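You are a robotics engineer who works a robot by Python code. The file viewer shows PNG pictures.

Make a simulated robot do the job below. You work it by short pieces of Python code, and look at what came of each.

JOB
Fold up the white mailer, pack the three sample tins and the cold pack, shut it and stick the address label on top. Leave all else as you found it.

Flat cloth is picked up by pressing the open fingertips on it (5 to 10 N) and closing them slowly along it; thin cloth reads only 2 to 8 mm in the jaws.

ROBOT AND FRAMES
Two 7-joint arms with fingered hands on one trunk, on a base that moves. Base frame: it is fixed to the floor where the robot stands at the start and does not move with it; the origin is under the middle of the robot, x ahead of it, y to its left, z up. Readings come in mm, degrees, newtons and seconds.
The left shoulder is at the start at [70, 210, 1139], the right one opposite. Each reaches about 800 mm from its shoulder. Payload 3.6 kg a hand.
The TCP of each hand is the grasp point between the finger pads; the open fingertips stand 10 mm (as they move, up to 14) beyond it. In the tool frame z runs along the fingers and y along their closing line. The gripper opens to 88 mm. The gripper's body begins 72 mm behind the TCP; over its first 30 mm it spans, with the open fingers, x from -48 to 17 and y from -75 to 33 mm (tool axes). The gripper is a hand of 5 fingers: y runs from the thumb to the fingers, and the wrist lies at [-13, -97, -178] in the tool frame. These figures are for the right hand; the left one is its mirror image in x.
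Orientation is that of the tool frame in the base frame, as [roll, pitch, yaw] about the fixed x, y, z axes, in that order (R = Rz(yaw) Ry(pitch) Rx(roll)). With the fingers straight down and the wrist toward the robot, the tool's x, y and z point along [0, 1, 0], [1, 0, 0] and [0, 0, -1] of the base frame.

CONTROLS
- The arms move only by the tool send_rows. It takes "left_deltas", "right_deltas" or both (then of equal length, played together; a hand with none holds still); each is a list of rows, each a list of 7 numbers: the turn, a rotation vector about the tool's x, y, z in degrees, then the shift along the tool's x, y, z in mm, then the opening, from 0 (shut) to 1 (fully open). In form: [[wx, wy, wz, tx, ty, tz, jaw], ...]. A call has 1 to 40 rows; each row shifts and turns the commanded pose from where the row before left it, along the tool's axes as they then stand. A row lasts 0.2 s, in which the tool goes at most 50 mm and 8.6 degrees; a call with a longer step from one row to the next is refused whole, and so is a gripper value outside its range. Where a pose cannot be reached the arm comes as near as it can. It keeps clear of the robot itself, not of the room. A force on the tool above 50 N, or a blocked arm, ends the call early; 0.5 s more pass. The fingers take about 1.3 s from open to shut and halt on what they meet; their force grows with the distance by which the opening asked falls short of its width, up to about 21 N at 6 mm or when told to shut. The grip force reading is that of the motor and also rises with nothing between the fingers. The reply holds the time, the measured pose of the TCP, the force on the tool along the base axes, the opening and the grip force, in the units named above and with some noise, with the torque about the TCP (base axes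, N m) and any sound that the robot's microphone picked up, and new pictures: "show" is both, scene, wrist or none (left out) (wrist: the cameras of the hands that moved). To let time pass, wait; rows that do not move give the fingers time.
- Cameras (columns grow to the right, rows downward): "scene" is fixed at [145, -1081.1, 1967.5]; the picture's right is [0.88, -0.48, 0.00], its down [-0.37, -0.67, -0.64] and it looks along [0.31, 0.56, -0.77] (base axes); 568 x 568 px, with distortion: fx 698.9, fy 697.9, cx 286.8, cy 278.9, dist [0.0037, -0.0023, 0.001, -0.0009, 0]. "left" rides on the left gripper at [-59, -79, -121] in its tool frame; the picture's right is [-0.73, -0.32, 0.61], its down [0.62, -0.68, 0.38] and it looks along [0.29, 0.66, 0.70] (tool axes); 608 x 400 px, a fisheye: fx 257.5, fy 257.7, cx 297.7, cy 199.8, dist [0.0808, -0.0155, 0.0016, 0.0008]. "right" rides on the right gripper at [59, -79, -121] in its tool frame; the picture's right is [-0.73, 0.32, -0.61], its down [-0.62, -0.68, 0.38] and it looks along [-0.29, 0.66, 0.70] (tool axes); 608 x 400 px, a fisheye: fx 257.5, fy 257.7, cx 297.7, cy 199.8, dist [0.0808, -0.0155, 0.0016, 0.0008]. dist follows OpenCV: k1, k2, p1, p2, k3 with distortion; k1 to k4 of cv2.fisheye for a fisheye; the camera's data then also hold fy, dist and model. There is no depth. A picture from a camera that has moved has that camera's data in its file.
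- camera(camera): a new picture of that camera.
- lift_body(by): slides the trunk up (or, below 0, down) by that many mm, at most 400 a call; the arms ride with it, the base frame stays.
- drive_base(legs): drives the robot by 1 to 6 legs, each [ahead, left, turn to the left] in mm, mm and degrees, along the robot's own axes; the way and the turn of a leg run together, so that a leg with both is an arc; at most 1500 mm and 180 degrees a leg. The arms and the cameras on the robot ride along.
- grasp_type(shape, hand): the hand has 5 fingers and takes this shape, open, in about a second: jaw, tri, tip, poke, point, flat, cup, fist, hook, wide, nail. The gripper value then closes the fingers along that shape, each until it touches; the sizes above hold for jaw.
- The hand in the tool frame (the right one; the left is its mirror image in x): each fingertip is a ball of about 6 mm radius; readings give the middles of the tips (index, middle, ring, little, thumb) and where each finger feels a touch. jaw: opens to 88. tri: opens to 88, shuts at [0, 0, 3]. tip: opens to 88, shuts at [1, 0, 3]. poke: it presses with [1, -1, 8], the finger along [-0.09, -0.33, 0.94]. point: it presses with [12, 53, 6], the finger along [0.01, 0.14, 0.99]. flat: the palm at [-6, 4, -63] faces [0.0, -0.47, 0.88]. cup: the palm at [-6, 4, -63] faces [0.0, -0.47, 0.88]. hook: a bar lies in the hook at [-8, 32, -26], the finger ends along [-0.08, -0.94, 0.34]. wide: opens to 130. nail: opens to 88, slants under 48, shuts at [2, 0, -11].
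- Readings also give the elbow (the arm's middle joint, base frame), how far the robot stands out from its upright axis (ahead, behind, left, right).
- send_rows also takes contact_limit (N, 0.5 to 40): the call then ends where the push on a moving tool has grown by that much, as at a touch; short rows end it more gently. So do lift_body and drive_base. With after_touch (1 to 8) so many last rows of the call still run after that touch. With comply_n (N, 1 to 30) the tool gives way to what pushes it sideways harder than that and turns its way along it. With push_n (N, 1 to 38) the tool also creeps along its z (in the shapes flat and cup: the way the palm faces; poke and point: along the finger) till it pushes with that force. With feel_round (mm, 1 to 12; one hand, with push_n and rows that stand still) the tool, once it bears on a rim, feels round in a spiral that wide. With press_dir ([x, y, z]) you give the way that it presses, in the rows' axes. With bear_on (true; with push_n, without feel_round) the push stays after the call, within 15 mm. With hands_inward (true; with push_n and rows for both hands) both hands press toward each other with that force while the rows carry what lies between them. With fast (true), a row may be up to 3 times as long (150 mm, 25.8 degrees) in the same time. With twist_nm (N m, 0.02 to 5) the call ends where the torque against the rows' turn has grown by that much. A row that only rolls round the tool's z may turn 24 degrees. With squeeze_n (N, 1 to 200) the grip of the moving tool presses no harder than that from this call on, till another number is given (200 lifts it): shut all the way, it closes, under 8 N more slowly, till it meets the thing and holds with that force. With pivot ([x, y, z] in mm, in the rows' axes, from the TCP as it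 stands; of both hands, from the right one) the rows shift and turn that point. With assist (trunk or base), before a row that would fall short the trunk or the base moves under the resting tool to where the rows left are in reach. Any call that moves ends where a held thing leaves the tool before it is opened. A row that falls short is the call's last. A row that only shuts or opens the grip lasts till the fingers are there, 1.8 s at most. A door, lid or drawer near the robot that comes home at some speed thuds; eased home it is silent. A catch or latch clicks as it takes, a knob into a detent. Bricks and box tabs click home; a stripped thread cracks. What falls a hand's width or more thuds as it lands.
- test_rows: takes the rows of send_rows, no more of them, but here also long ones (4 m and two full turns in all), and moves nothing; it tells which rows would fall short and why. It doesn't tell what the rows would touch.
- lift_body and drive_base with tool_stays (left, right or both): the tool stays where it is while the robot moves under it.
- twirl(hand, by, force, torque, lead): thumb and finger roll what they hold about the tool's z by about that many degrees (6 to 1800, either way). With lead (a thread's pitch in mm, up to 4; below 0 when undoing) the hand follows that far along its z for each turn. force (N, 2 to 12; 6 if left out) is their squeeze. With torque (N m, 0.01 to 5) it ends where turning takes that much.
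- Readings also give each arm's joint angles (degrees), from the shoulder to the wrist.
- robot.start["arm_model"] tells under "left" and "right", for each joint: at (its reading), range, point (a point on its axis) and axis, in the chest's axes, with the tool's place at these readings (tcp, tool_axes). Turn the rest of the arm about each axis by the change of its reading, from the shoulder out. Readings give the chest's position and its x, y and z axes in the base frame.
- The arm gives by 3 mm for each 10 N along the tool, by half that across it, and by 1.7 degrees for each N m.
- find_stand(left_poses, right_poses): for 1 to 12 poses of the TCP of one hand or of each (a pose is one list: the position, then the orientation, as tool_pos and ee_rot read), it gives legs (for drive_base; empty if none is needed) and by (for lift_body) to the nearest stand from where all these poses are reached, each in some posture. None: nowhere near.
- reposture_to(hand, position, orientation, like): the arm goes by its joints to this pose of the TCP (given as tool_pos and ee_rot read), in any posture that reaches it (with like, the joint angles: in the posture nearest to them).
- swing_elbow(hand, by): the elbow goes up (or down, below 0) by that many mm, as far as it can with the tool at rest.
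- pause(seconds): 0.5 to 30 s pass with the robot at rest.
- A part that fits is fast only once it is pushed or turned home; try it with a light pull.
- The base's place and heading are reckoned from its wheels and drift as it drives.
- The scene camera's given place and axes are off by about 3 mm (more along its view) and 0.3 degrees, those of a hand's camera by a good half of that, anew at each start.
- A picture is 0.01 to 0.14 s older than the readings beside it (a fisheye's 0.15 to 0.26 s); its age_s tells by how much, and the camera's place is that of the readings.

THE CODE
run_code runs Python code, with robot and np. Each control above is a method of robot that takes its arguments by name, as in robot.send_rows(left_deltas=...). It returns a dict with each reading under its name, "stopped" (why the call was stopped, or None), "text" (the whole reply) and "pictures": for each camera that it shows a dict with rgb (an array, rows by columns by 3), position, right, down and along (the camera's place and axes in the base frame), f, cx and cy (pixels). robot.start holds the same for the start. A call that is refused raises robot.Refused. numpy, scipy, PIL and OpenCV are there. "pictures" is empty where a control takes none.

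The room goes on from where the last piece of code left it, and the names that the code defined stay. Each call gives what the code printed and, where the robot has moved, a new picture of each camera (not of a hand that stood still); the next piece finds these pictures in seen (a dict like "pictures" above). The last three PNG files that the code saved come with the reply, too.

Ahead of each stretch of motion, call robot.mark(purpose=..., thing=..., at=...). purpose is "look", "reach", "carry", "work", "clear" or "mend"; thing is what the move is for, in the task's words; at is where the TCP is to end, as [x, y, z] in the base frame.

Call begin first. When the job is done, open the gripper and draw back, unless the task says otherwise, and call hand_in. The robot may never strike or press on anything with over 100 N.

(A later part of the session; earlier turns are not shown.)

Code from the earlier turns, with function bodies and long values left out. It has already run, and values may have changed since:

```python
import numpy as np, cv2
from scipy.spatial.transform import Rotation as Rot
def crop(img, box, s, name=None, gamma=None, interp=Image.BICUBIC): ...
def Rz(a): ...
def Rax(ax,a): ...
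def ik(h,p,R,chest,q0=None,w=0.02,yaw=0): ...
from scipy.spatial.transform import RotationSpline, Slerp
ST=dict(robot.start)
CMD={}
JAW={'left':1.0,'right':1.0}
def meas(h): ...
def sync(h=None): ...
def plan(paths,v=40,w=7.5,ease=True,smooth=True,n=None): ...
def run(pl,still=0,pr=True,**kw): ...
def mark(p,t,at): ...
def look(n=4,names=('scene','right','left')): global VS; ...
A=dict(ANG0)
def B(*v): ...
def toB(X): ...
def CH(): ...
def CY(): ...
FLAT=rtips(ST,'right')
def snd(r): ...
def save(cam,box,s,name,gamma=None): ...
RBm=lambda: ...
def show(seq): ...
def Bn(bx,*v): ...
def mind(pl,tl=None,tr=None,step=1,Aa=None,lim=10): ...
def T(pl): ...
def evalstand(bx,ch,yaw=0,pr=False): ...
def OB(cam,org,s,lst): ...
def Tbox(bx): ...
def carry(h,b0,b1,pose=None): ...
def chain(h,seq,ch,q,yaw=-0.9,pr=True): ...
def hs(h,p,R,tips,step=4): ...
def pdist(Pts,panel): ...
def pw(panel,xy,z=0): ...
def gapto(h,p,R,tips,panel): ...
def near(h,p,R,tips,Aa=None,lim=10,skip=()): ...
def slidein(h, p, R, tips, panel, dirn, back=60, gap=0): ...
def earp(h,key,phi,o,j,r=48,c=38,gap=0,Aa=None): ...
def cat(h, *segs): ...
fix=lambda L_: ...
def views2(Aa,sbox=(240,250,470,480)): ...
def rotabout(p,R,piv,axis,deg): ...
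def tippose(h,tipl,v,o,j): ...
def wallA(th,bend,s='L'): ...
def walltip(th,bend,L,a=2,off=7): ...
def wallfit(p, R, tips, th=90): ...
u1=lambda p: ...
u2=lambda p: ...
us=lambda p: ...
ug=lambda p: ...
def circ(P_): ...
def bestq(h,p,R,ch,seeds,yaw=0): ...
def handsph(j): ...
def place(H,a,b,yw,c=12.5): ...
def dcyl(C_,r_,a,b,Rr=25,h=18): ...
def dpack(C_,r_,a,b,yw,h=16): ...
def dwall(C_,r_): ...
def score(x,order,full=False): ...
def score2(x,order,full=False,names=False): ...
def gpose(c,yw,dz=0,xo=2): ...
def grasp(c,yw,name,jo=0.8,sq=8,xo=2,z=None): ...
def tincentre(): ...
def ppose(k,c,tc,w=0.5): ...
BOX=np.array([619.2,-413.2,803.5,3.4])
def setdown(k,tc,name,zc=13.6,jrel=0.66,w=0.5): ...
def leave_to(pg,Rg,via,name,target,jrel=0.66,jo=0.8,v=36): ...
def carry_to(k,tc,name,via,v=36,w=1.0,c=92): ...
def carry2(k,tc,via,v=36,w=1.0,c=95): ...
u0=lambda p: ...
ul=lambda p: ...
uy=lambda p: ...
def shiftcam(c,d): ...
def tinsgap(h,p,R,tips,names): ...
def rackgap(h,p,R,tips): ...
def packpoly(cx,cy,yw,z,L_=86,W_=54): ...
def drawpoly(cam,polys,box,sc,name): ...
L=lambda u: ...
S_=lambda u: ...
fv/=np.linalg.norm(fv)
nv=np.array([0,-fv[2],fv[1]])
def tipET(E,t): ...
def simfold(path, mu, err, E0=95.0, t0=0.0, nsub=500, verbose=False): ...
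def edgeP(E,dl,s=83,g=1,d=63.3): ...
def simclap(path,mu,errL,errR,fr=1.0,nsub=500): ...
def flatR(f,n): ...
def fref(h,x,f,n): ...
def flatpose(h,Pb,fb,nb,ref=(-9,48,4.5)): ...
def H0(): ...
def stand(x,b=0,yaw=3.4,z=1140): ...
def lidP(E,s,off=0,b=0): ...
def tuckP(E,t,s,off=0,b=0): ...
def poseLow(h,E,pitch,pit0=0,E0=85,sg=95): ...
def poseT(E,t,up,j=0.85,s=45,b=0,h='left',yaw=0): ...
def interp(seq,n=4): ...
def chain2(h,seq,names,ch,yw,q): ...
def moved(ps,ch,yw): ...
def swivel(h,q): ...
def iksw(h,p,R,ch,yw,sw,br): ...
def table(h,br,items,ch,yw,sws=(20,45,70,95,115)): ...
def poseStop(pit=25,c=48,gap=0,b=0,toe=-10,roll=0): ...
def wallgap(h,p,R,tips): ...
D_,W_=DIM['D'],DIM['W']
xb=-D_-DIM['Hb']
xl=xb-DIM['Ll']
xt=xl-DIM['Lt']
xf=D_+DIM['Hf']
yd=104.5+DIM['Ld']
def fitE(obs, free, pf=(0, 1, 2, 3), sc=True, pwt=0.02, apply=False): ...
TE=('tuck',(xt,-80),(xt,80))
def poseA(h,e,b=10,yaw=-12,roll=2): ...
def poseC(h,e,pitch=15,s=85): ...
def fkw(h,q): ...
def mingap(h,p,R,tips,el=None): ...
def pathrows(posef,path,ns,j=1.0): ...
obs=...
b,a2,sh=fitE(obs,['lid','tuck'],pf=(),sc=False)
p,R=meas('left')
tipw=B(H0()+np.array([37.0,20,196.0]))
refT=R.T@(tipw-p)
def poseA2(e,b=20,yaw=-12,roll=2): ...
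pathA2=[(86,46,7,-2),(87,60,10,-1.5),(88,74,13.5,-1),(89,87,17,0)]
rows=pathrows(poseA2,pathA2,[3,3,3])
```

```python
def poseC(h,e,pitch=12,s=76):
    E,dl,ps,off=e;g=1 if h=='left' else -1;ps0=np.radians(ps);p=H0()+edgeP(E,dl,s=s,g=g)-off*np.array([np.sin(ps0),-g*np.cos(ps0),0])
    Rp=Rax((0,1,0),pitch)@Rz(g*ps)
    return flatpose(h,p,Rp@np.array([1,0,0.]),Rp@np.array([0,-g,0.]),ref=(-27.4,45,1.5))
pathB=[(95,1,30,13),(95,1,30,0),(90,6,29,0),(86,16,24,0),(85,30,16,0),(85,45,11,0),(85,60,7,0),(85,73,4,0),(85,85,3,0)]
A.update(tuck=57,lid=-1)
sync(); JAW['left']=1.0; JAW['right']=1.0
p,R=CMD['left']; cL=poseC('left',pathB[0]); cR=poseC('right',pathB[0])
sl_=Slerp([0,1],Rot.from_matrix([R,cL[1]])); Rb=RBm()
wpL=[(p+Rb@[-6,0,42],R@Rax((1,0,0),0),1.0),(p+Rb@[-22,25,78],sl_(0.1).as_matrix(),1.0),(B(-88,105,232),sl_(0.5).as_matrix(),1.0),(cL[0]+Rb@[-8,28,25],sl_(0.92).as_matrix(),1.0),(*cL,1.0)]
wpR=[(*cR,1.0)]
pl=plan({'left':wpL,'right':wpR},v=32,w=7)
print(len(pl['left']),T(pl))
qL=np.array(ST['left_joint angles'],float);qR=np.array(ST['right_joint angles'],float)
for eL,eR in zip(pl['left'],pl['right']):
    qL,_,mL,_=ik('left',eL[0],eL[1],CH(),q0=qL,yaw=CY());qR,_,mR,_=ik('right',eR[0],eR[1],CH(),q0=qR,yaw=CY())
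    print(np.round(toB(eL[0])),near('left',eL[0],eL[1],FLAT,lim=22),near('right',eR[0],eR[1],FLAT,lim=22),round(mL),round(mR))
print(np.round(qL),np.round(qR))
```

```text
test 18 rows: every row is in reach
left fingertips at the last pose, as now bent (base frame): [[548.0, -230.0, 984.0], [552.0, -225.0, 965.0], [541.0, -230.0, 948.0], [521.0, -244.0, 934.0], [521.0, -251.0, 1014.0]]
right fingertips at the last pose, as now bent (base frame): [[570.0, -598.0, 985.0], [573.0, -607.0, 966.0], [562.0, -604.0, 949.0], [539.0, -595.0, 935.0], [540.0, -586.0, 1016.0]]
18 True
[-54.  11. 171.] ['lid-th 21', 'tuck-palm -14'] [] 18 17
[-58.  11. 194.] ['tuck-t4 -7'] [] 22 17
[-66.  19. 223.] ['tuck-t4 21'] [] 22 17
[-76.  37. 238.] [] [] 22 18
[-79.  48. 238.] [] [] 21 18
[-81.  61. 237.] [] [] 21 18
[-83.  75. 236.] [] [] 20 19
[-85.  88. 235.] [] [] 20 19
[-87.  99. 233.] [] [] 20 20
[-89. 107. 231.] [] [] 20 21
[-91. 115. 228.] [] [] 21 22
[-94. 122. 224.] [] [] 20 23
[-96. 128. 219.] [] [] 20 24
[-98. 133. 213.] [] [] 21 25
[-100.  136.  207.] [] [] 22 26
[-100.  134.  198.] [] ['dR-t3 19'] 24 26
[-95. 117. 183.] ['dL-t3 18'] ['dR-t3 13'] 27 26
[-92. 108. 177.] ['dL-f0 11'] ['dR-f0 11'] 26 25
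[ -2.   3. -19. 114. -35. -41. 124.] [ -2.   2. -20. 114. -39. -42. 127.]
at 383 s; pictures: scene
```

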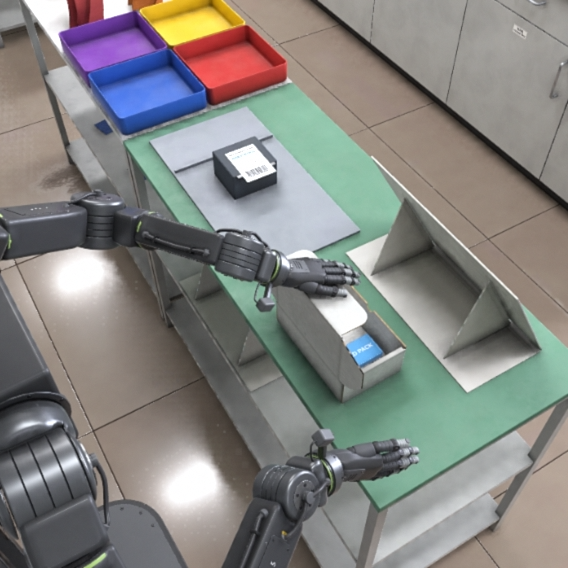

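```python
mark('reach','white mailer dust flaps',cL[0])
r=run(pl,still=1)
look(3); views2({},sbox=(220,200,430,410))
print(swivel('left',np.array(ST['left_joint angles'])),swivel('right',np.array(ST['right_joint angles'])))
for h in ('left','right'):
    v=np.array(ST[h+'_fingertips'],float); print(h,np.round(np.c_[v[:,0],v@fv,v@nv+57.3],1).tolist())
```

```text
t 387.1 stopped: None ["left joints allow a turn about the tool's z of: [300.0, -60.0]", "right joints allow a turn about the tool's z of: [60.0, -310.0]"]
  l [525.6, -310.3, 979.5] [-147.3, 78.1, -176.0] F [0.2, 0.4, 1.1] T [-0.01, -0.03, -0.01] op 0.0 0.0 q [  4.  15. -29. 114. -38. -49. 141.]
  r [537.4, -524.4, 978.5] [-148.7, -77.8, 3.9] F [-0.8, -0.2, 0.9] T [-0.01, 0.0, 0.0] op 0.0 0.1 q [  2.  12. -28. 114. -40. -50. 139.]
   err left [-0.  -0.  -1.7] 0.2 deg
   err right [-0.3  2.  -2.7] 0.3 deg
19.02393887581396 15.281702640289243
left [[-10.2, 60.9, 0.9], [7.2, 71.0, 1.3], [26.7, 62.2, 0.5], [46.3, 40.7, 0.6], [-34.7, 23.2, -1.1]]
right [[8.4, 60.9, 6.2], [-9.3, 71.0, 1.6], [-27.9, 62.9, 0.9], [-46.4, 40.7, 0.6], [33.8, 24.0, 0.0]]
at 387 s; pictures: scene, right, left, a.png, b.png, c.png
```

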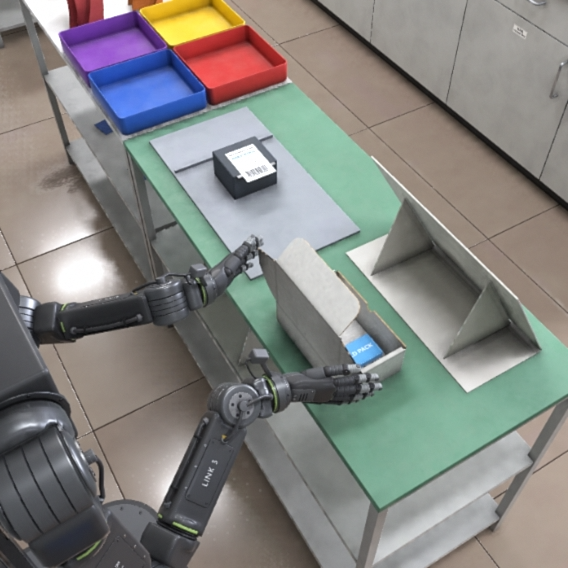

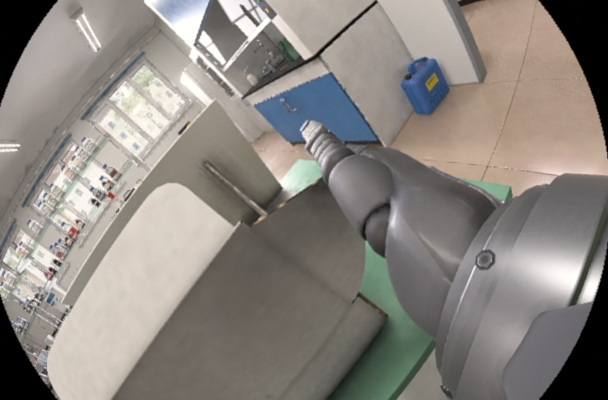

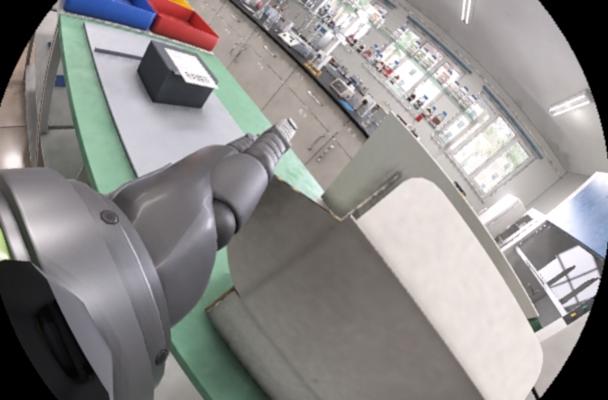

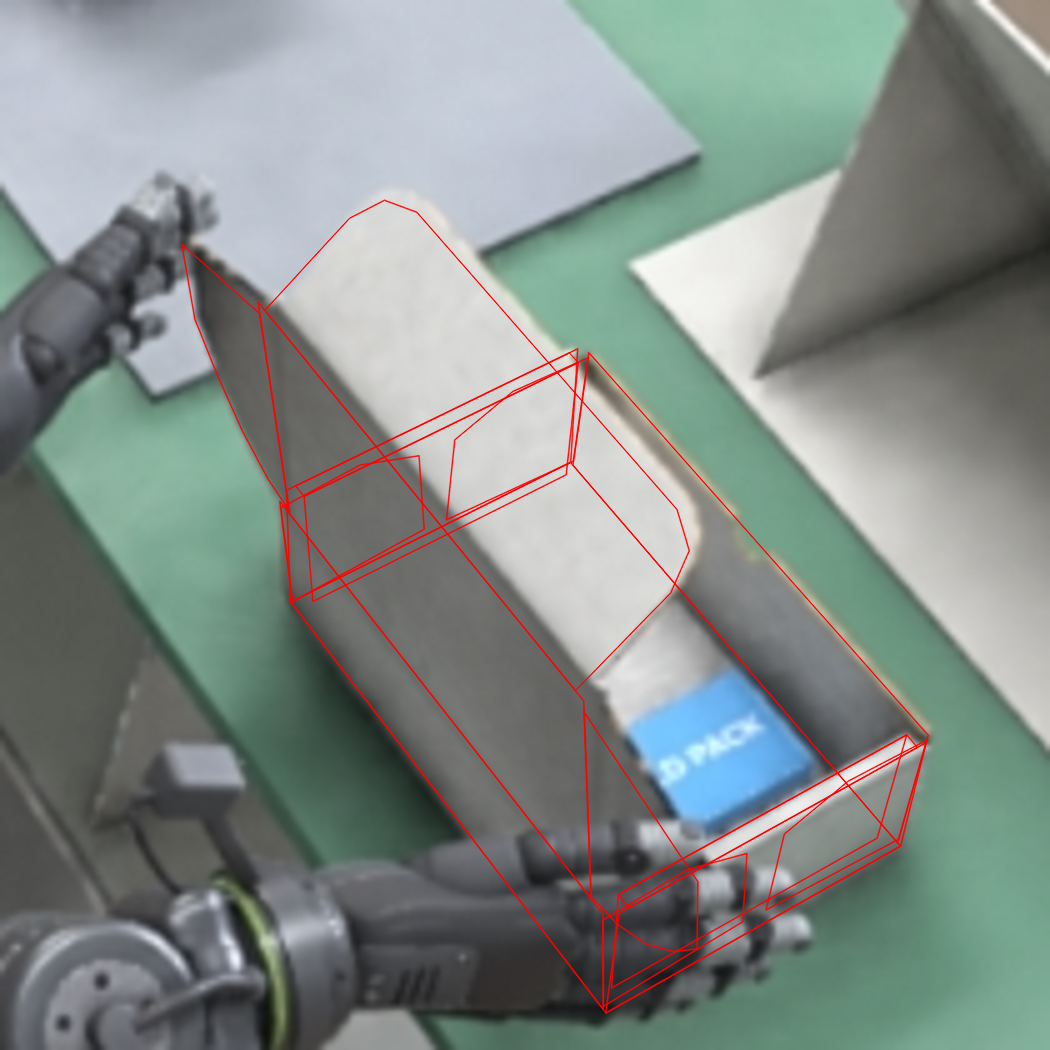

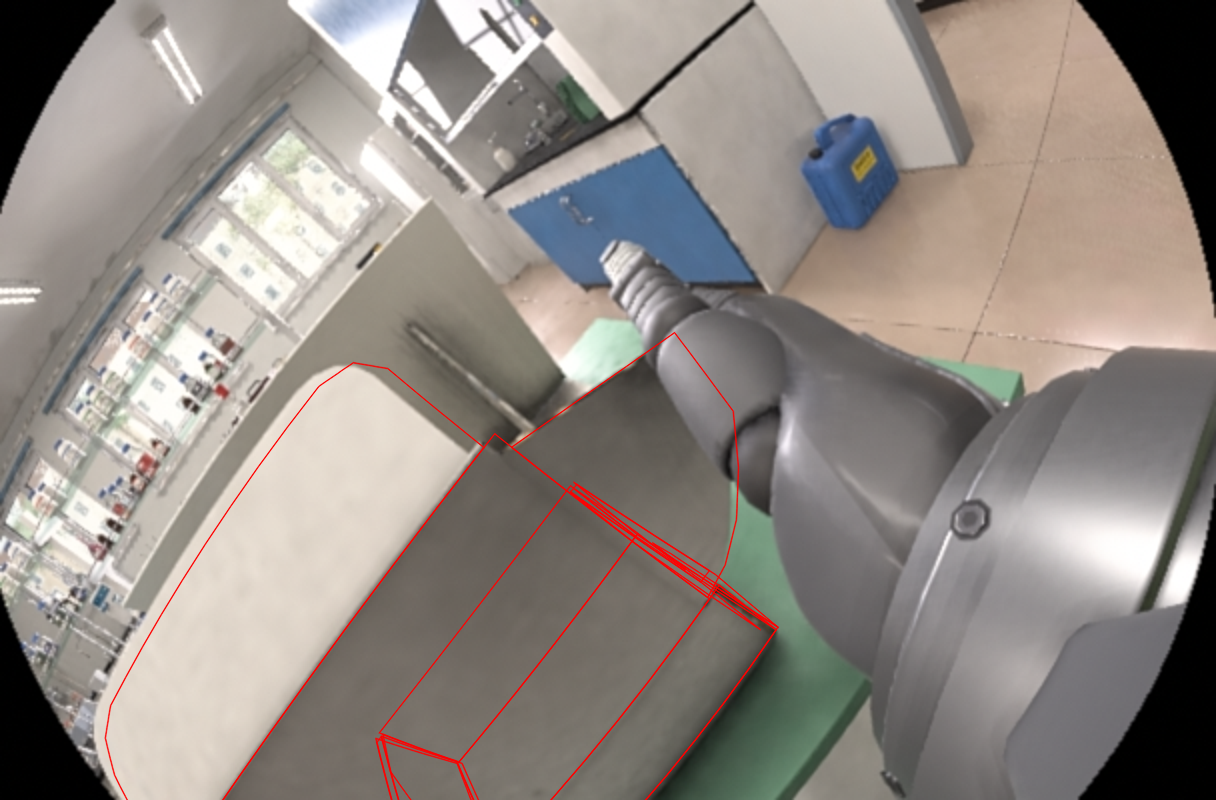

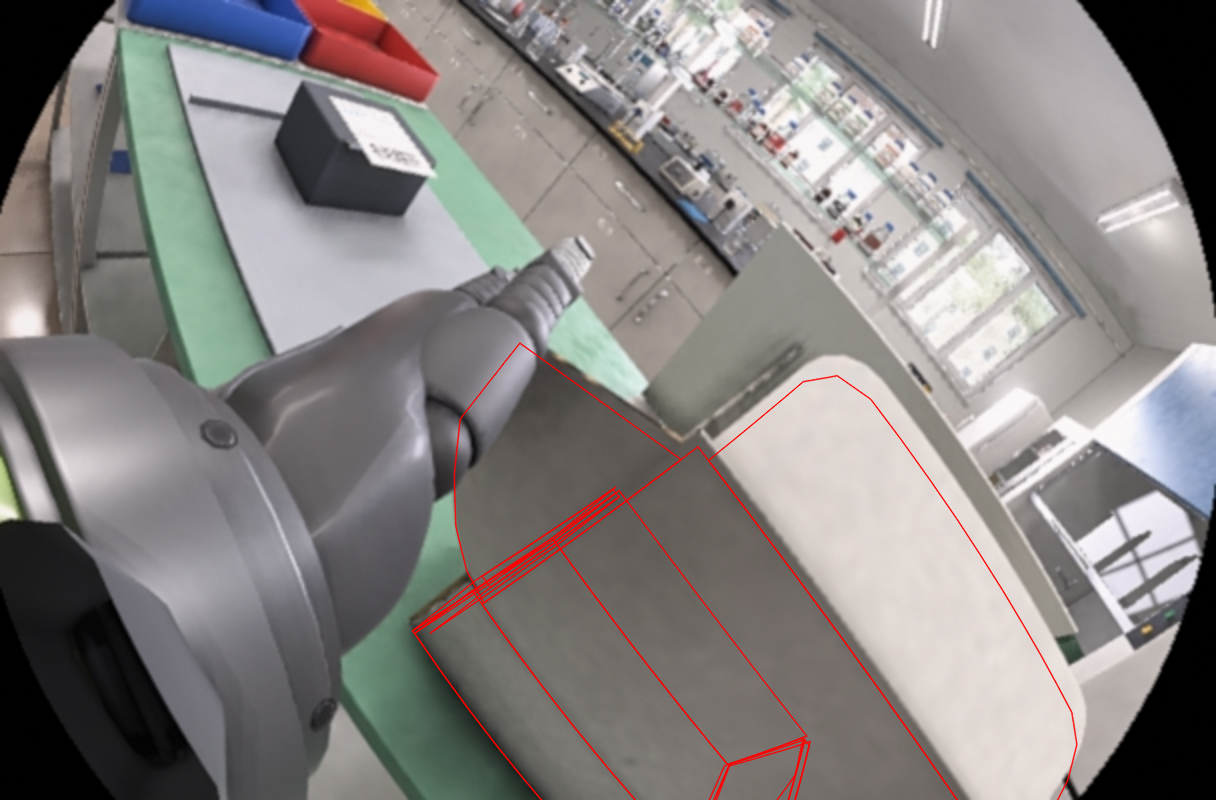

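```python
crop(VS['left']['rgb'],(190,160,470,400),4,'c.png'); crop(VS['right']['rgb'],(130,160,410,400),4,'b.png')
```

```text
at 387 s; pictures: c.png, b.png
```

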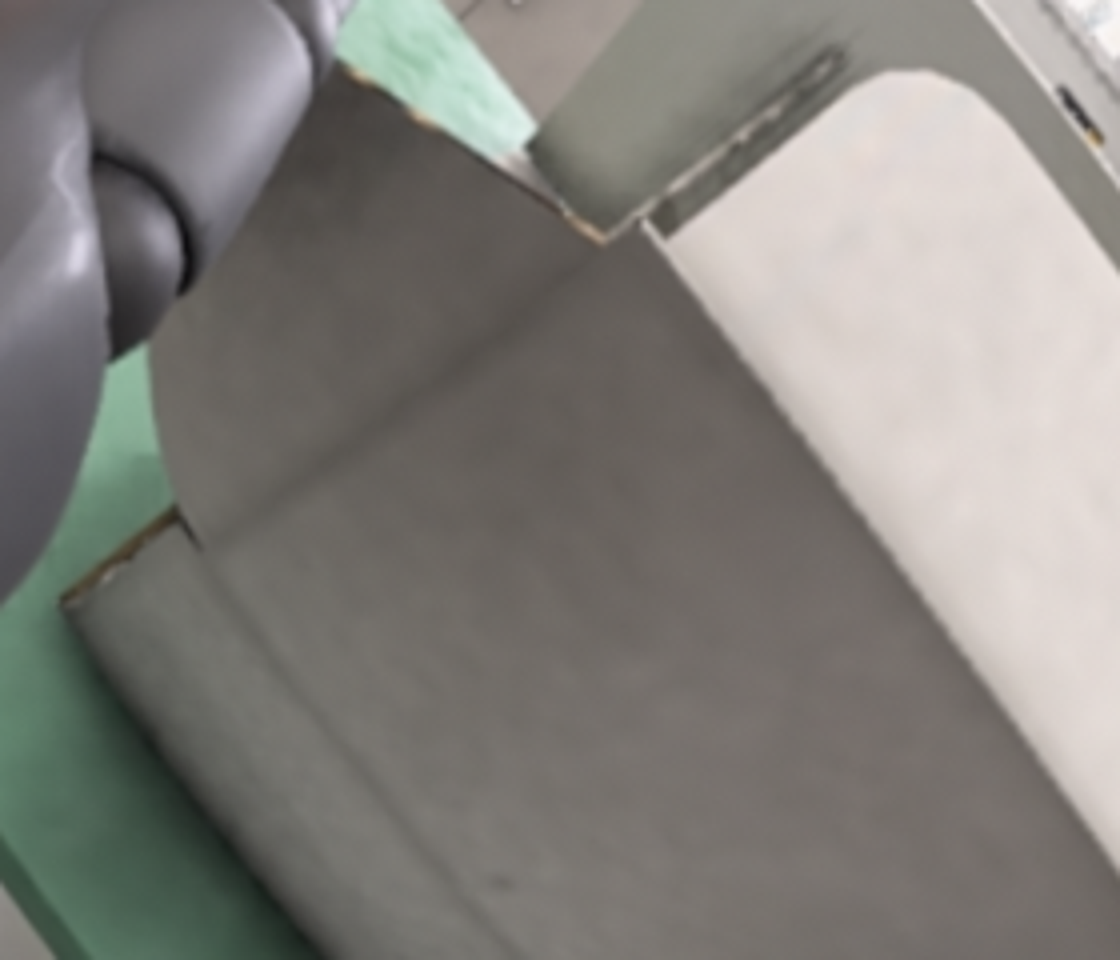

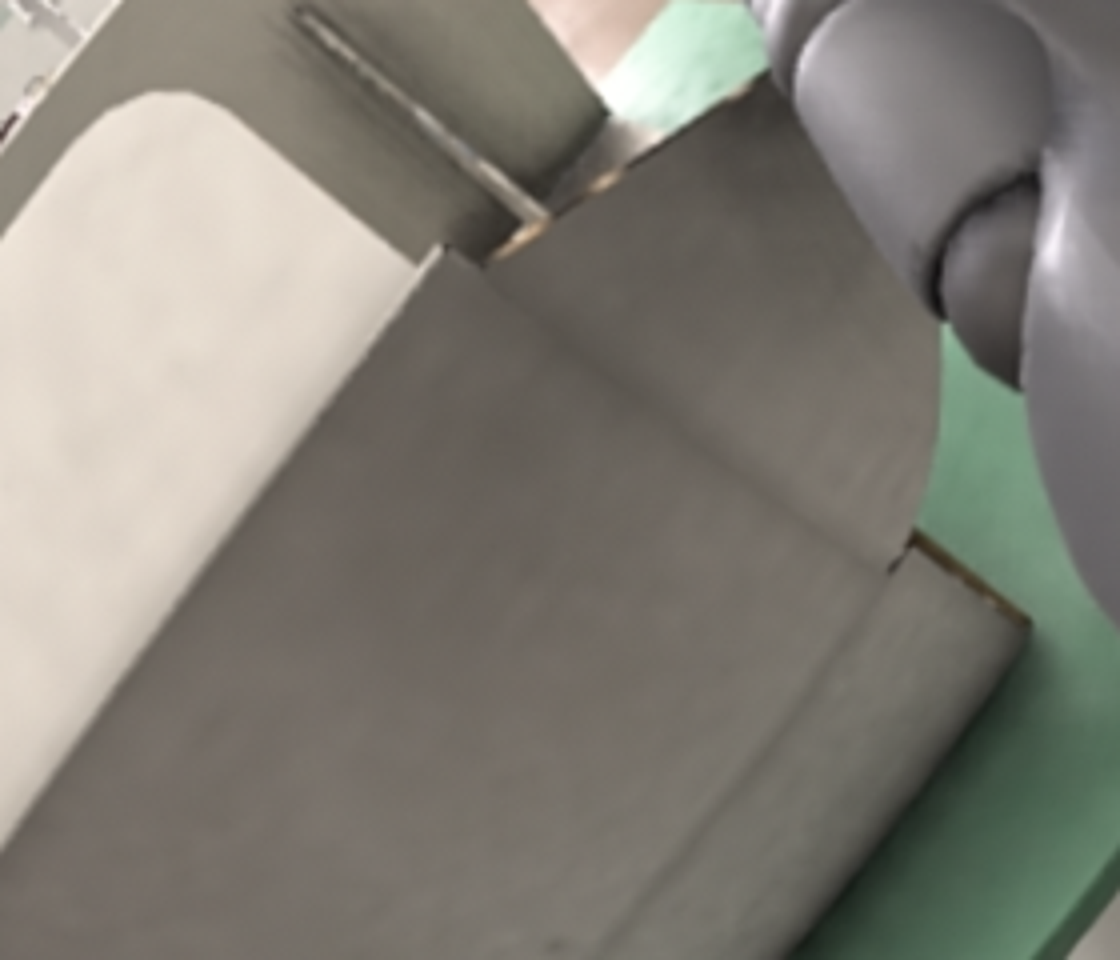

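```python
def dEdge(k): g=1 if k=='dL' else -1; return (k,(xl+7,g*104.5),(xb-104,g*yd))
CR=('lid',(xl,-104),(xl,104))
obs=[('left',(190,160),4,[((643,220),'lid',(xl,104.5)),((606,242),'lid',(xl+7,104.5)),((203,550),'lid',(xb,104.5)),((62,603),'base',(-D_,W_)),((350,72),*dEdge('dL')),((1100,850),*CR),((1100,240),*TE),((800,135),'tuck',(xl,99.6),(xt+20,99.6))]),
('right',(130,160),4,[((443,246),'lid',(xl,-104.5)),((484,265),'lid',(xl+7,-104.5)),((888,574),'lid',(xb,-104.5)),((1032,626),'base',(-D_,-W_)),((750,88),*dEdge('dR')),((20,825),*CR),((20,213),*TE),((300,172),'tuck',(xl,-99.6),(xt+20,-99.6))]),
('scene',(220,200),5,[((192,245),'dL',(xb-104,yd)),((607,686),'lid',(xl,-104.5)),((606,1012),'base',(-D_,-W_)),((928,738),'F',(xf,-112)),((588,355),'F',(xf,112)),((530,315),*TE)])]
b,a2,sh=fitE(obs,['lid','tuck','dL','dR'],pwt=0.1)
```

```text
[ 626.3 -410.2  801.2    2.4    0.     0. ] {'lid': 3.1, 'tuck': 42.9, 'dL': -3.9, 'dR': -2.1} scene shift [-0.9 -2.2] 
res [-1.3 -0.1 -0.3  0.6 -0.7 -0.1  0.6  0.5  1.2  0.6  1.9  0.5 -0.4 -1.2 -2.   0.2  0.6 -0.1 -0.7  0.1  0.  -3.4 -1.8 -1.2  0.3 -1.2 -0.5  0.4 -0.6  0.2 -0.   0.3  1.5 -0.2 -0. ]
at 387 s; pictures: none, as the robot has not moved
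```

```python
b,a2,sh=fitE(obs,['lid','tuck','dL','dR'],pf=(0,1,3),pwt=0.2)
A.update(dL=0,dR=0)
b,a2,sh=fitE(obs,['lid','tuck'],pf=(0,1,3),pwt=0.2)
for k in ('left','right'):
    b,a2,sh=fitE([o_ for o_ in obs if o_[0]==k],['lid','tuck'],pf=(0,1),pwt=0.2,sc=True)
```

```text
[ 624.  -410.6  804.     2.3    0.     0. ] {'lid': 1.5, 'tuck': 48.0, 'dL': -2.8, 'dR': -2.7} scene shift [ 1.5 -3.4] 
res [-1.  -0.4 -0.2  0.4 -0.6  0.   0.3  0.7  0.4  0.3  2.2  0.2 -0.6 -1.4 -2.   0.1  0.8 -0.1 -0.2  0.2  0.  -3.8 -1.5 -1.1 -0.1 -1.4 -1.8  1.  -0.1 -0.   0.7  0.   2.  -0.6  0.4]
[ 623.9 -410.4  804.     2.4    0.     0. ] {'lid': 1.2, 'tuck': 48.4} scene shift [ 1.2 -3.3] 
res [-1.4 -0.1 -0.6  0.7 -0.8  0.1  0.2  0.7 -0.4  0.7  2.5  0.3 -0.4 -1.2 -1.7  0.3  0.7 -0.2 -0.3  0.2  1.1 -3.4 -1.2 -1.   0.7 -1.9 -2.3  1.2 -0.2 -0.   0.4 -0.1  1.7 -0.6  0.9]
[ 625.9 -409.6  804.     3.2    0.     0. ] {'lid': 1.4, 'tuck': 45.6} scene shift [0. 0.] 
res [-0.7 -0.   0.1  0.7 -0.3  0.   0.5  0.7 -0.4 -0.6  0.   0.2]
[ 622.7 -409.3  804.     3.2    0.     0. ] {'lid': -0.1, 'tuck': 50.6} scene shift [0. 0.] 
res [ 0.9 -0.  -0.4  1.5  0.5 -0.2 -0.6  0.2  0.1 -1.  -0.  -0.5]
at 387 s; pictures: none, as the robot has not moved
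```

```python
BOX[:4]=[624,-410.3,804,2.5]; A.update(lid=1.2,tuck=48,dL=-1,dR=-1)
pathB=[(93.5,0,30,11),(93,0,30,0),(88,6,29,0),(85,16,24,0),(85,30,16,0),(85,45,11,0),(85,60,7,0),(85,73,4,0),(85,85,3,0)]
sync()
ns=[2,2,3,3,3,3,2,2]
allr={h:pathrows(lambda e:poseC(h,e),pathB,ns) for h in ('left','right')}
print(T(allr))
pl={h:allr[h][:10] for h in allr}
mark('work','white mailer dust flaps',pl['left'][-1][0])
r=run(pl,still=2)
for h in ('left','right'):
    print(h,[None if t_ is None else np.round([t_[0],np.array(t_)@fv,np.array(t_)@nv+57.3],1).tolist() for t_ in (r.get(h+'_touch') or [])])
look(3); views2(dict(lid=9,dL=30,dR=30),sbox=(220,200,430,410))
```

```text
test 20 rows: every row is in reach
left fingertips at the last pose, as now bent (base frame): [[638.0, -299.0, 980.0], [643.0, -299.0, 960.0], [631.0, -299.0, 943.0], [606.0, -301.0, 929.0], [606.0, -301.0, 1011.0]]
right fingertips at the last pose, as now bent (base frame): [[647.0, -517.0, 982.0], [653.0, -521.0, 963.0], [641.0, -522.0, 946.0], [616.0, -522.0, 932.0], [616.0, -521.0, 1014.0]]
True
t 390.0 stopped: None ['left_mean force: [-0.42, 7.69, 1.39]', 'left_touch: [-, [8.4, 65.2, -33.7], [26.7, 68.2, -30.5], -, -]', 'right_mean force: [0.29, -6.89, 1.8]', 'right_touch: [-, [-8.2, 67.4, -31.0], [-26.9, 69.8, -28.1], -, -]', "left joints allow a turn about the tool's z of: [320.0, -110.0]", "right joints allow a turn about the tool's z of: [100.0, -30.0]"]
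  l [561.5, -317.2, 982.8] [-137.1, 78.2, 179.9] F [-1.0, 7.6, 1.8] T [0.27, -0.02, 0.16] op 0.0 0.0 q [ 13.  24. -32. 106. -18. -36. 137.]
  r [569.9, -510.8, 984.3] [-138.1, -78.1, 5.9] F [0.4, -7.8, 2.2] T [-0.33, -0.12, -0.21] op 0.0 0.1 q [ 10.  20. -29. 108. -23. -39. 136.]
   err left [-0.1  2.5  0.9] 0.7 deg
   err right [ 0.1 -4.8  2.4] 1.0 deg
left [None, [8.4, 41.6, -3.1], [26.7, 45.8, -1.7], None, None]
right [None, [-8.2, 44.8, -1.8], [-26.9, 48.3, -0.4], None, None]
at 390 s; pictures: scene, right, left, a.png, b.png, c.png
```

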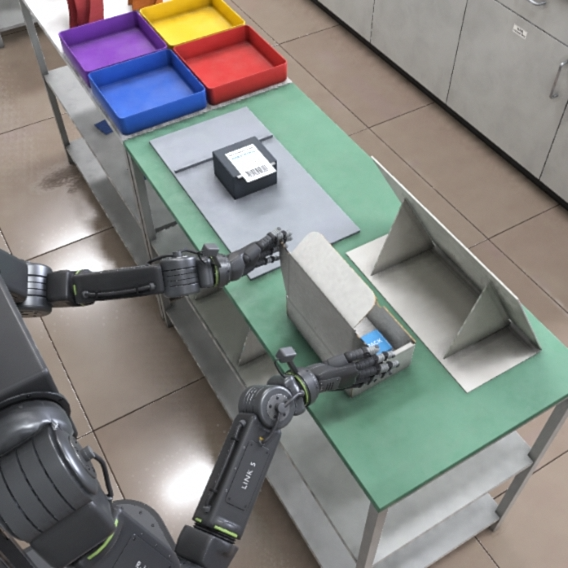

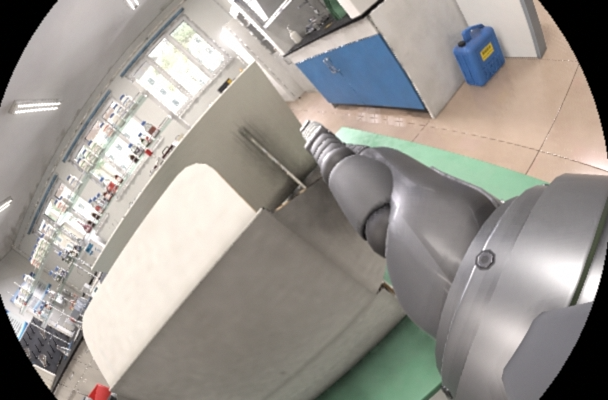

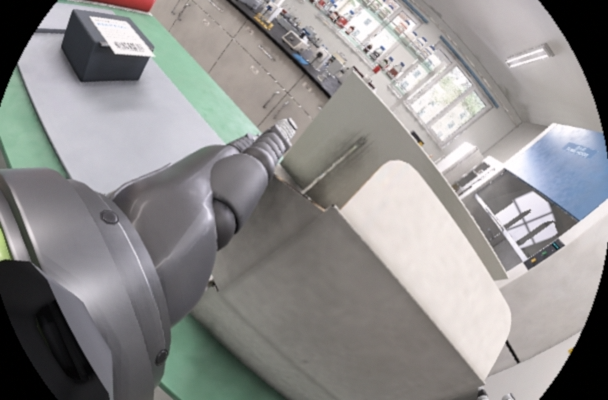

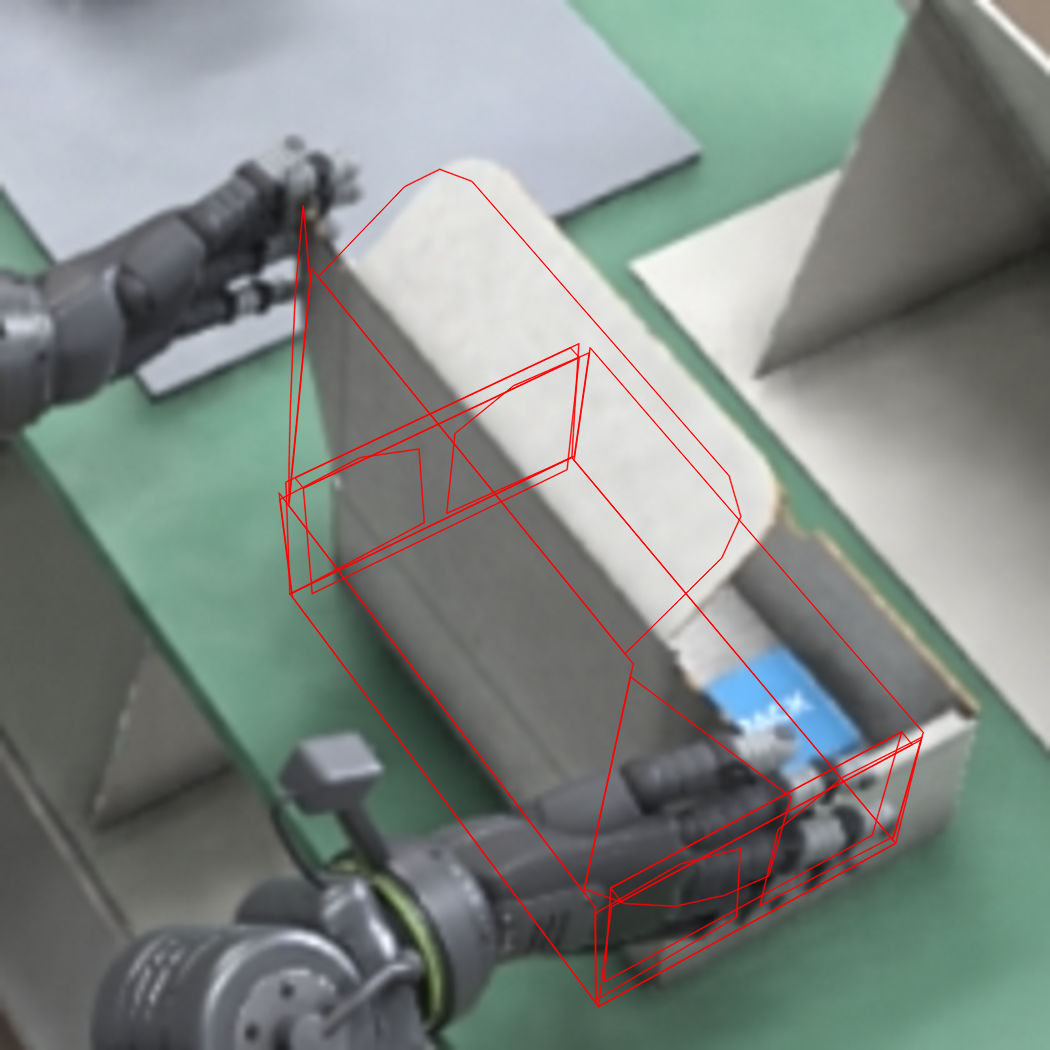

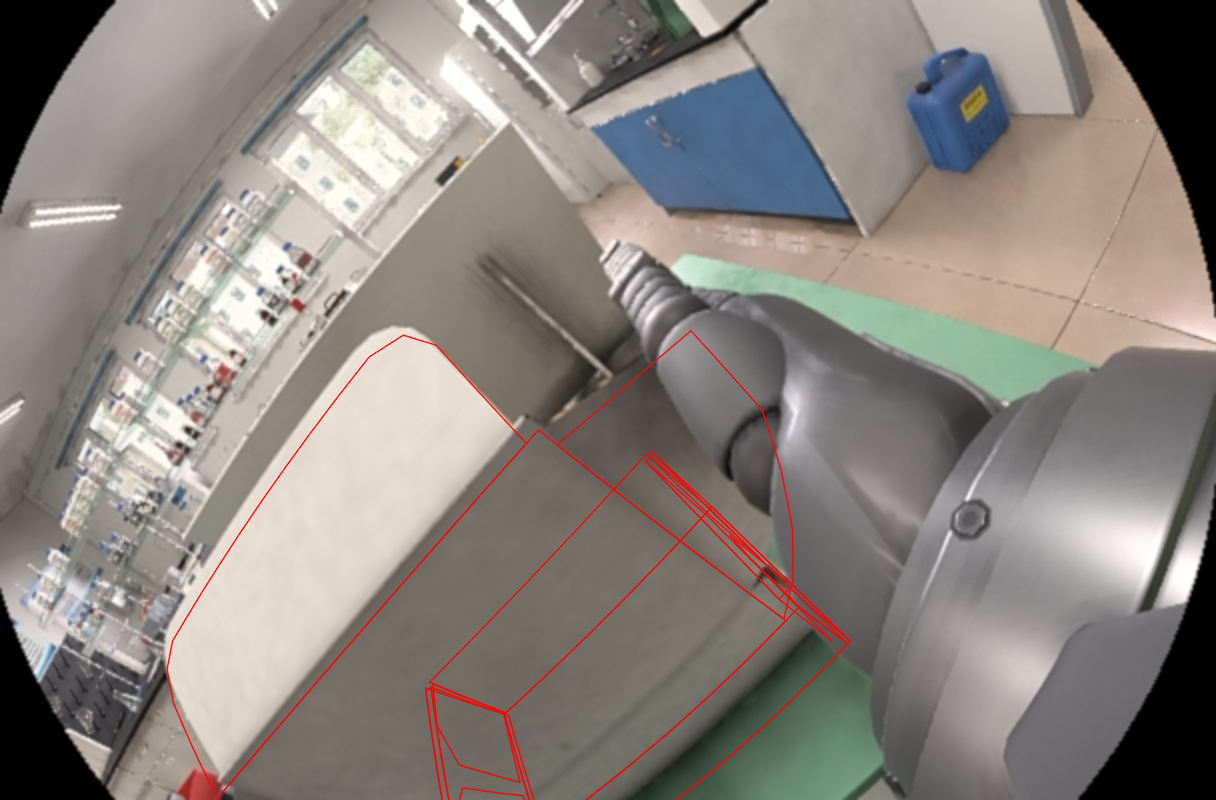

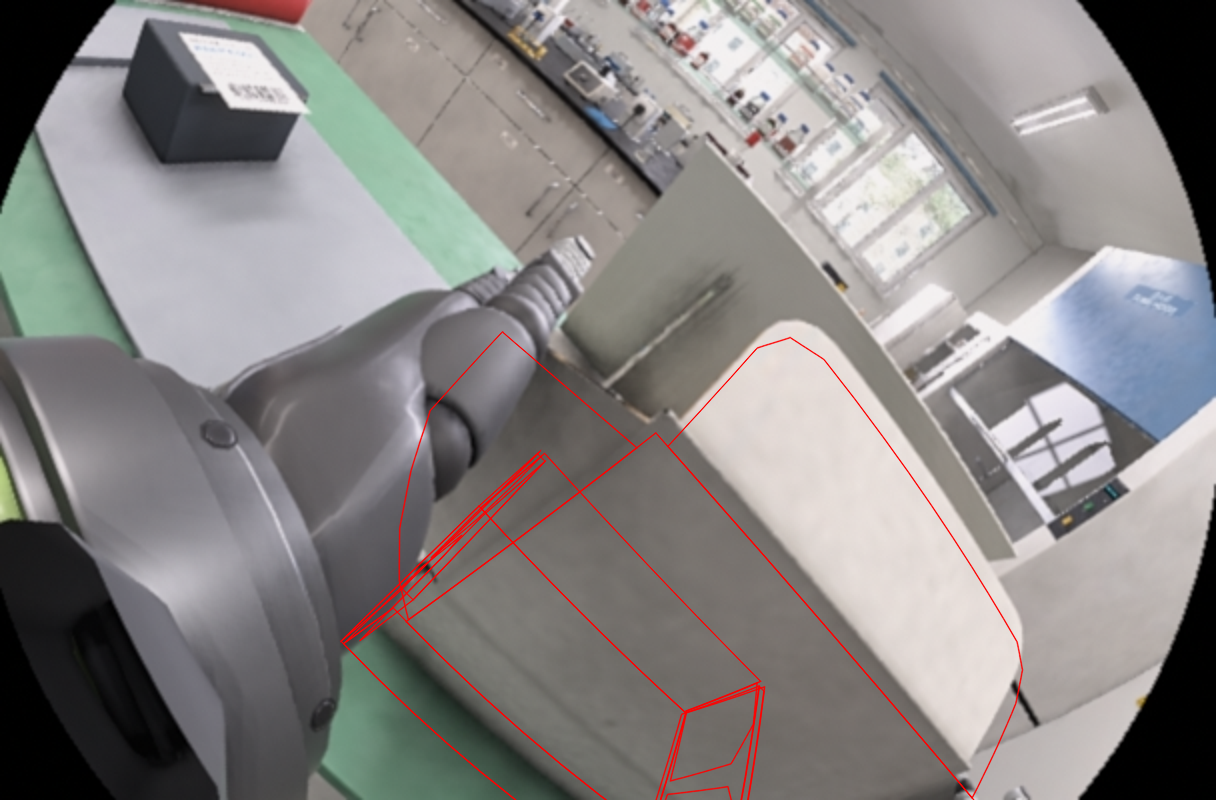

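```python
crop(VS['left']['rgb'],(170,150,520,400),3,'c.png'); crop(VS['right']['rgb'],(75,150,425,400),3,'b.png'); crop(VS['scene']['rgb'],(260,220,430,410),6,'a.png')
for h in ('left','right'):
    p,R=meas(h); print(h,[np.round(toB(p+R@np.array(t_)),1).tolist() for t_ in ST[h+'_touch'] if t_ is not None])
    v=np.array(ST[h+'_fingertips'],float); print(h,np.round(np.c_[v[:,0],v@fv,v@nv+57.3],1).tolist())
```

```text
left [[-37.6, 165.6, 166.5], [-37.1, 165.6, 147.7]]
left [[-10.2, 60.9, 0.9], [9.1, 71.0, 0.5], [27.1, 63.5, -1.1], [46.9, 42.7, 0.1], [-34.7, 23.2, -1.1]]
right [[-34.5, -167.6, 167.8], [-34.7, -167.5, 148.7]]
right [[9.9, 61.2, 5.9], [-8.7, 71.3, -0.9], [-26.9, 62.5, -1.7], [-46.4, 40.7, 0.6], [33.8, 24.0, 0.0]]
at 390 s; pictures: c.png, b.png, a.png
```

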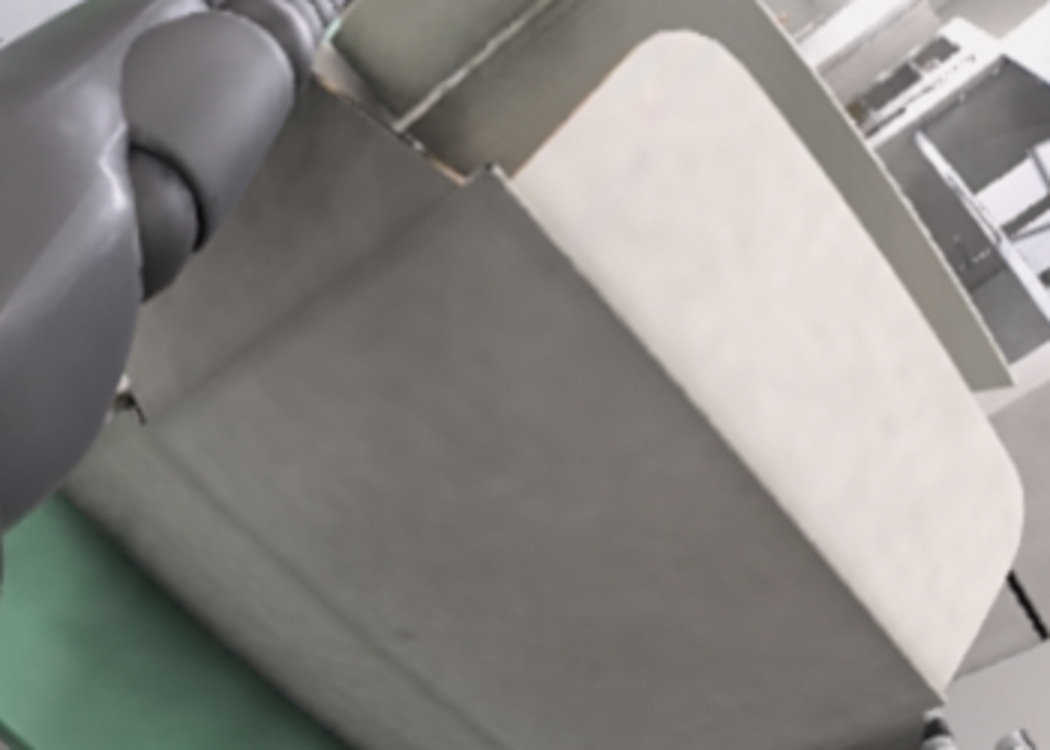

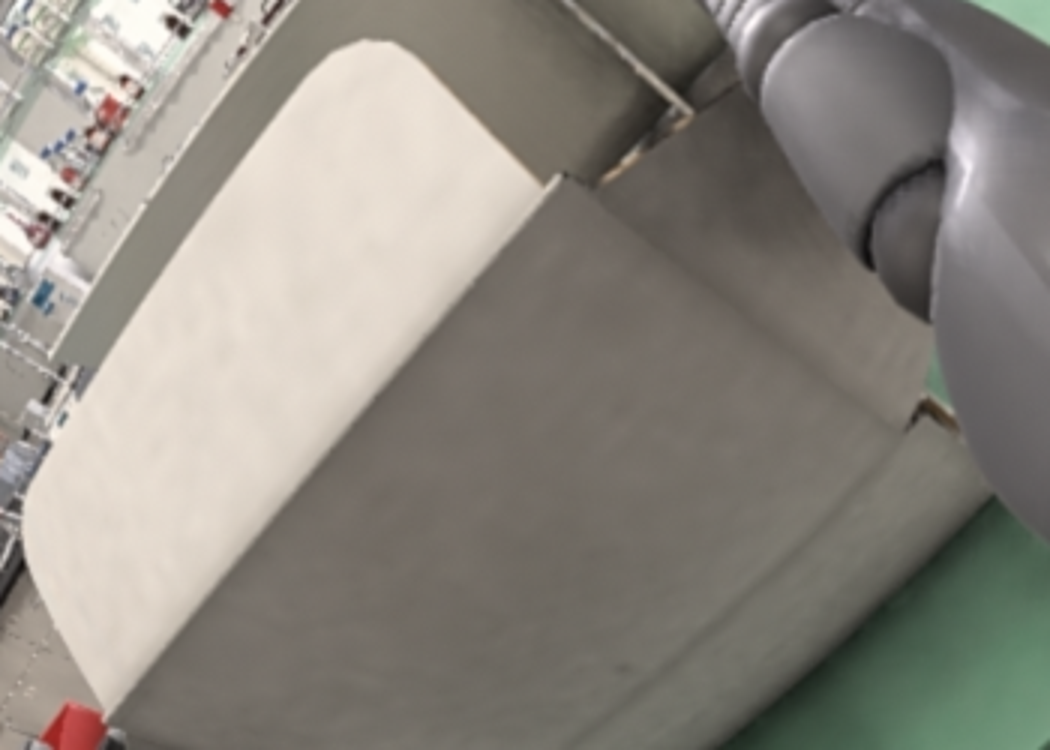

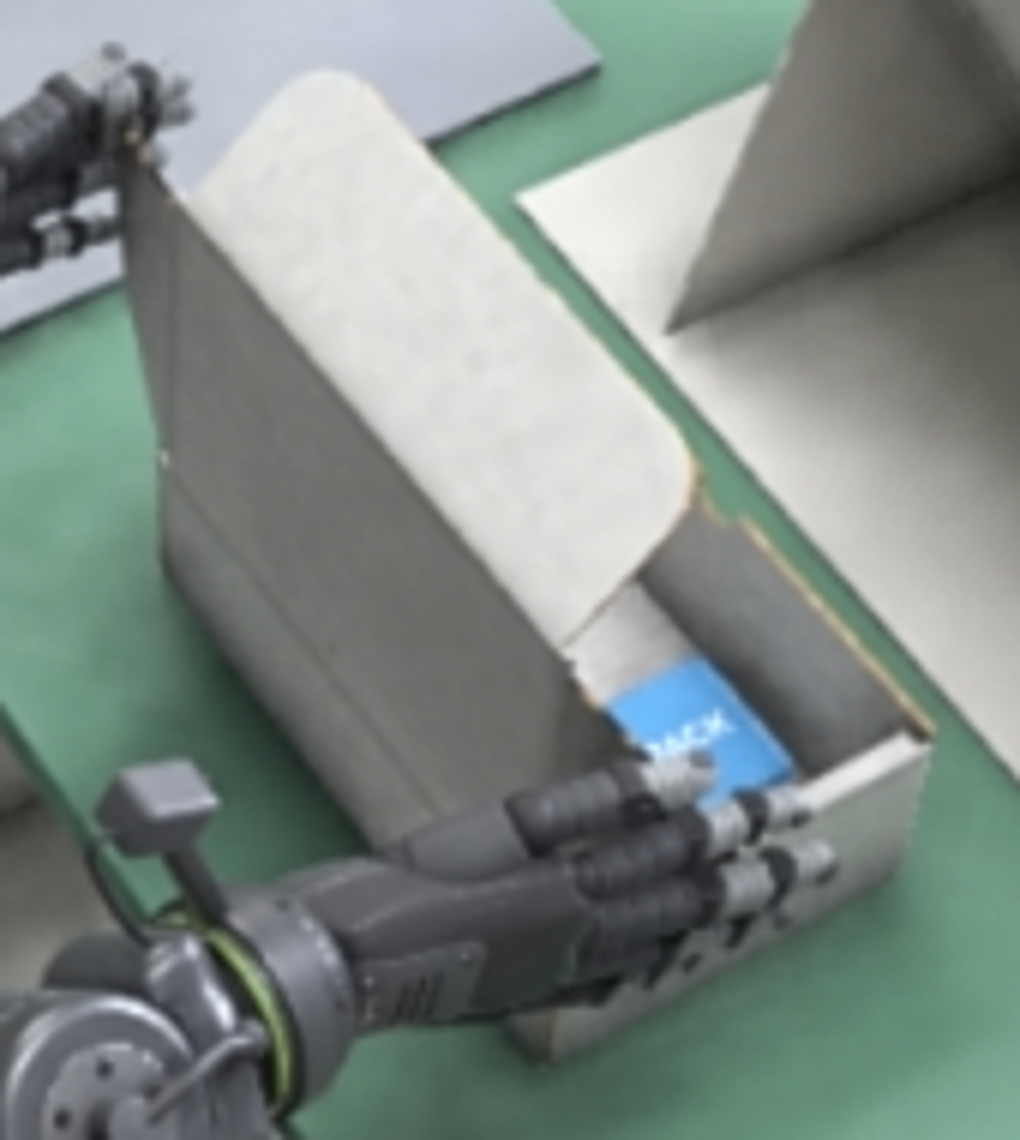

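```python
BOX0=BOX.copy(); BOX[0]+=25; A.update(dL=10,dR=10)
HG=('lid',(xb,-104),(xb,104)); BB=('base',(-D_,-W_),(-D_,W_))
obs=[('left',(170,150),3,[((491,166),'lid',(xl,104.5)),((467,183),'lid',(xl+7,104.5)),((146,422),'lid',(xb,104.5)),((325,87),*dEdge('dL')),((943,708),'lid',(xl,-104.5)),((900,270),*TE),((400,662),*HG),((200,620),*BB)]),
('right',(75,150),3,[((563,174),'lid',(xl,-104.5)),((596,188),'lid',(xl+7,-104.5)),((906,432),'lid',(xb,-104.5)),((680,125),*dEdge('dR')),((106,722),'lid',(xl,104.5)),((150,280),*TE),((680,648),*HG),((860,618),*BB)]),
('scene',(260,220),6,[((132,135),'dL',(xb-104,yd)),((570,660),'lid',(xl,-104.5)),((552,1062),'base',(-D_,-W_)),((932,735),'F',(xf,-112)),((163,560),'base',(-D_,W_)),((900,868),'base',(D_,-W_)),((530,275),*TE)])]
b,a2,sh=fitE(obs,['lid','tuck','dL','dR'],pf=(0,1,3),pwt=0.02,apply=True)
for h in ('left','right'):
    p,R=meas(h); print(h,[np.round(toB(p+R@np.array(t_))-H0(),1).tolist() for t_ in ST[h+'_touch'] if t_ is not None])
print(edgeP(94-A['lid'],A['dL'],76,1),edgeP(94-A['lid'],A['dR'],76,-1))
views2({},sbox=(220,200,430,410))
```

```text
[ 647.4 -408.9  804.     2.3    0.     0. ] {'lid': 4.7, 'tuck': 45.3, 'dL': 16.3, 'dR': 10.8} scene shift [ 1.  -4.1] 
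res [-0.3  0.1 -0.8  0.9 -0.1  1.5 -1.1  1.2  1.1  0.8  1.4  0.4 -0.4 -1.4 -2.3  0.3 -0.4 -0.1 -0.  -1.7 -2.5 -0.9 -0.6 -0.6 -0.7 -3.9 -0.4  0.4 -0.9 -0.1  0.6 -0.1  1.8  1.6 -0.   0.  -0.3]
left [[13.4, 165.0, 94.2], [13.9, 165.0, 75.4]]
right [[17.6, -168.2, 95.4], [17.4, -168.1, 76.3]]
[ 18.7 165.3  75.8] [  12.8 -166.7   75.8]
at 390 s; pictures: a.png, b.png, c.png
```

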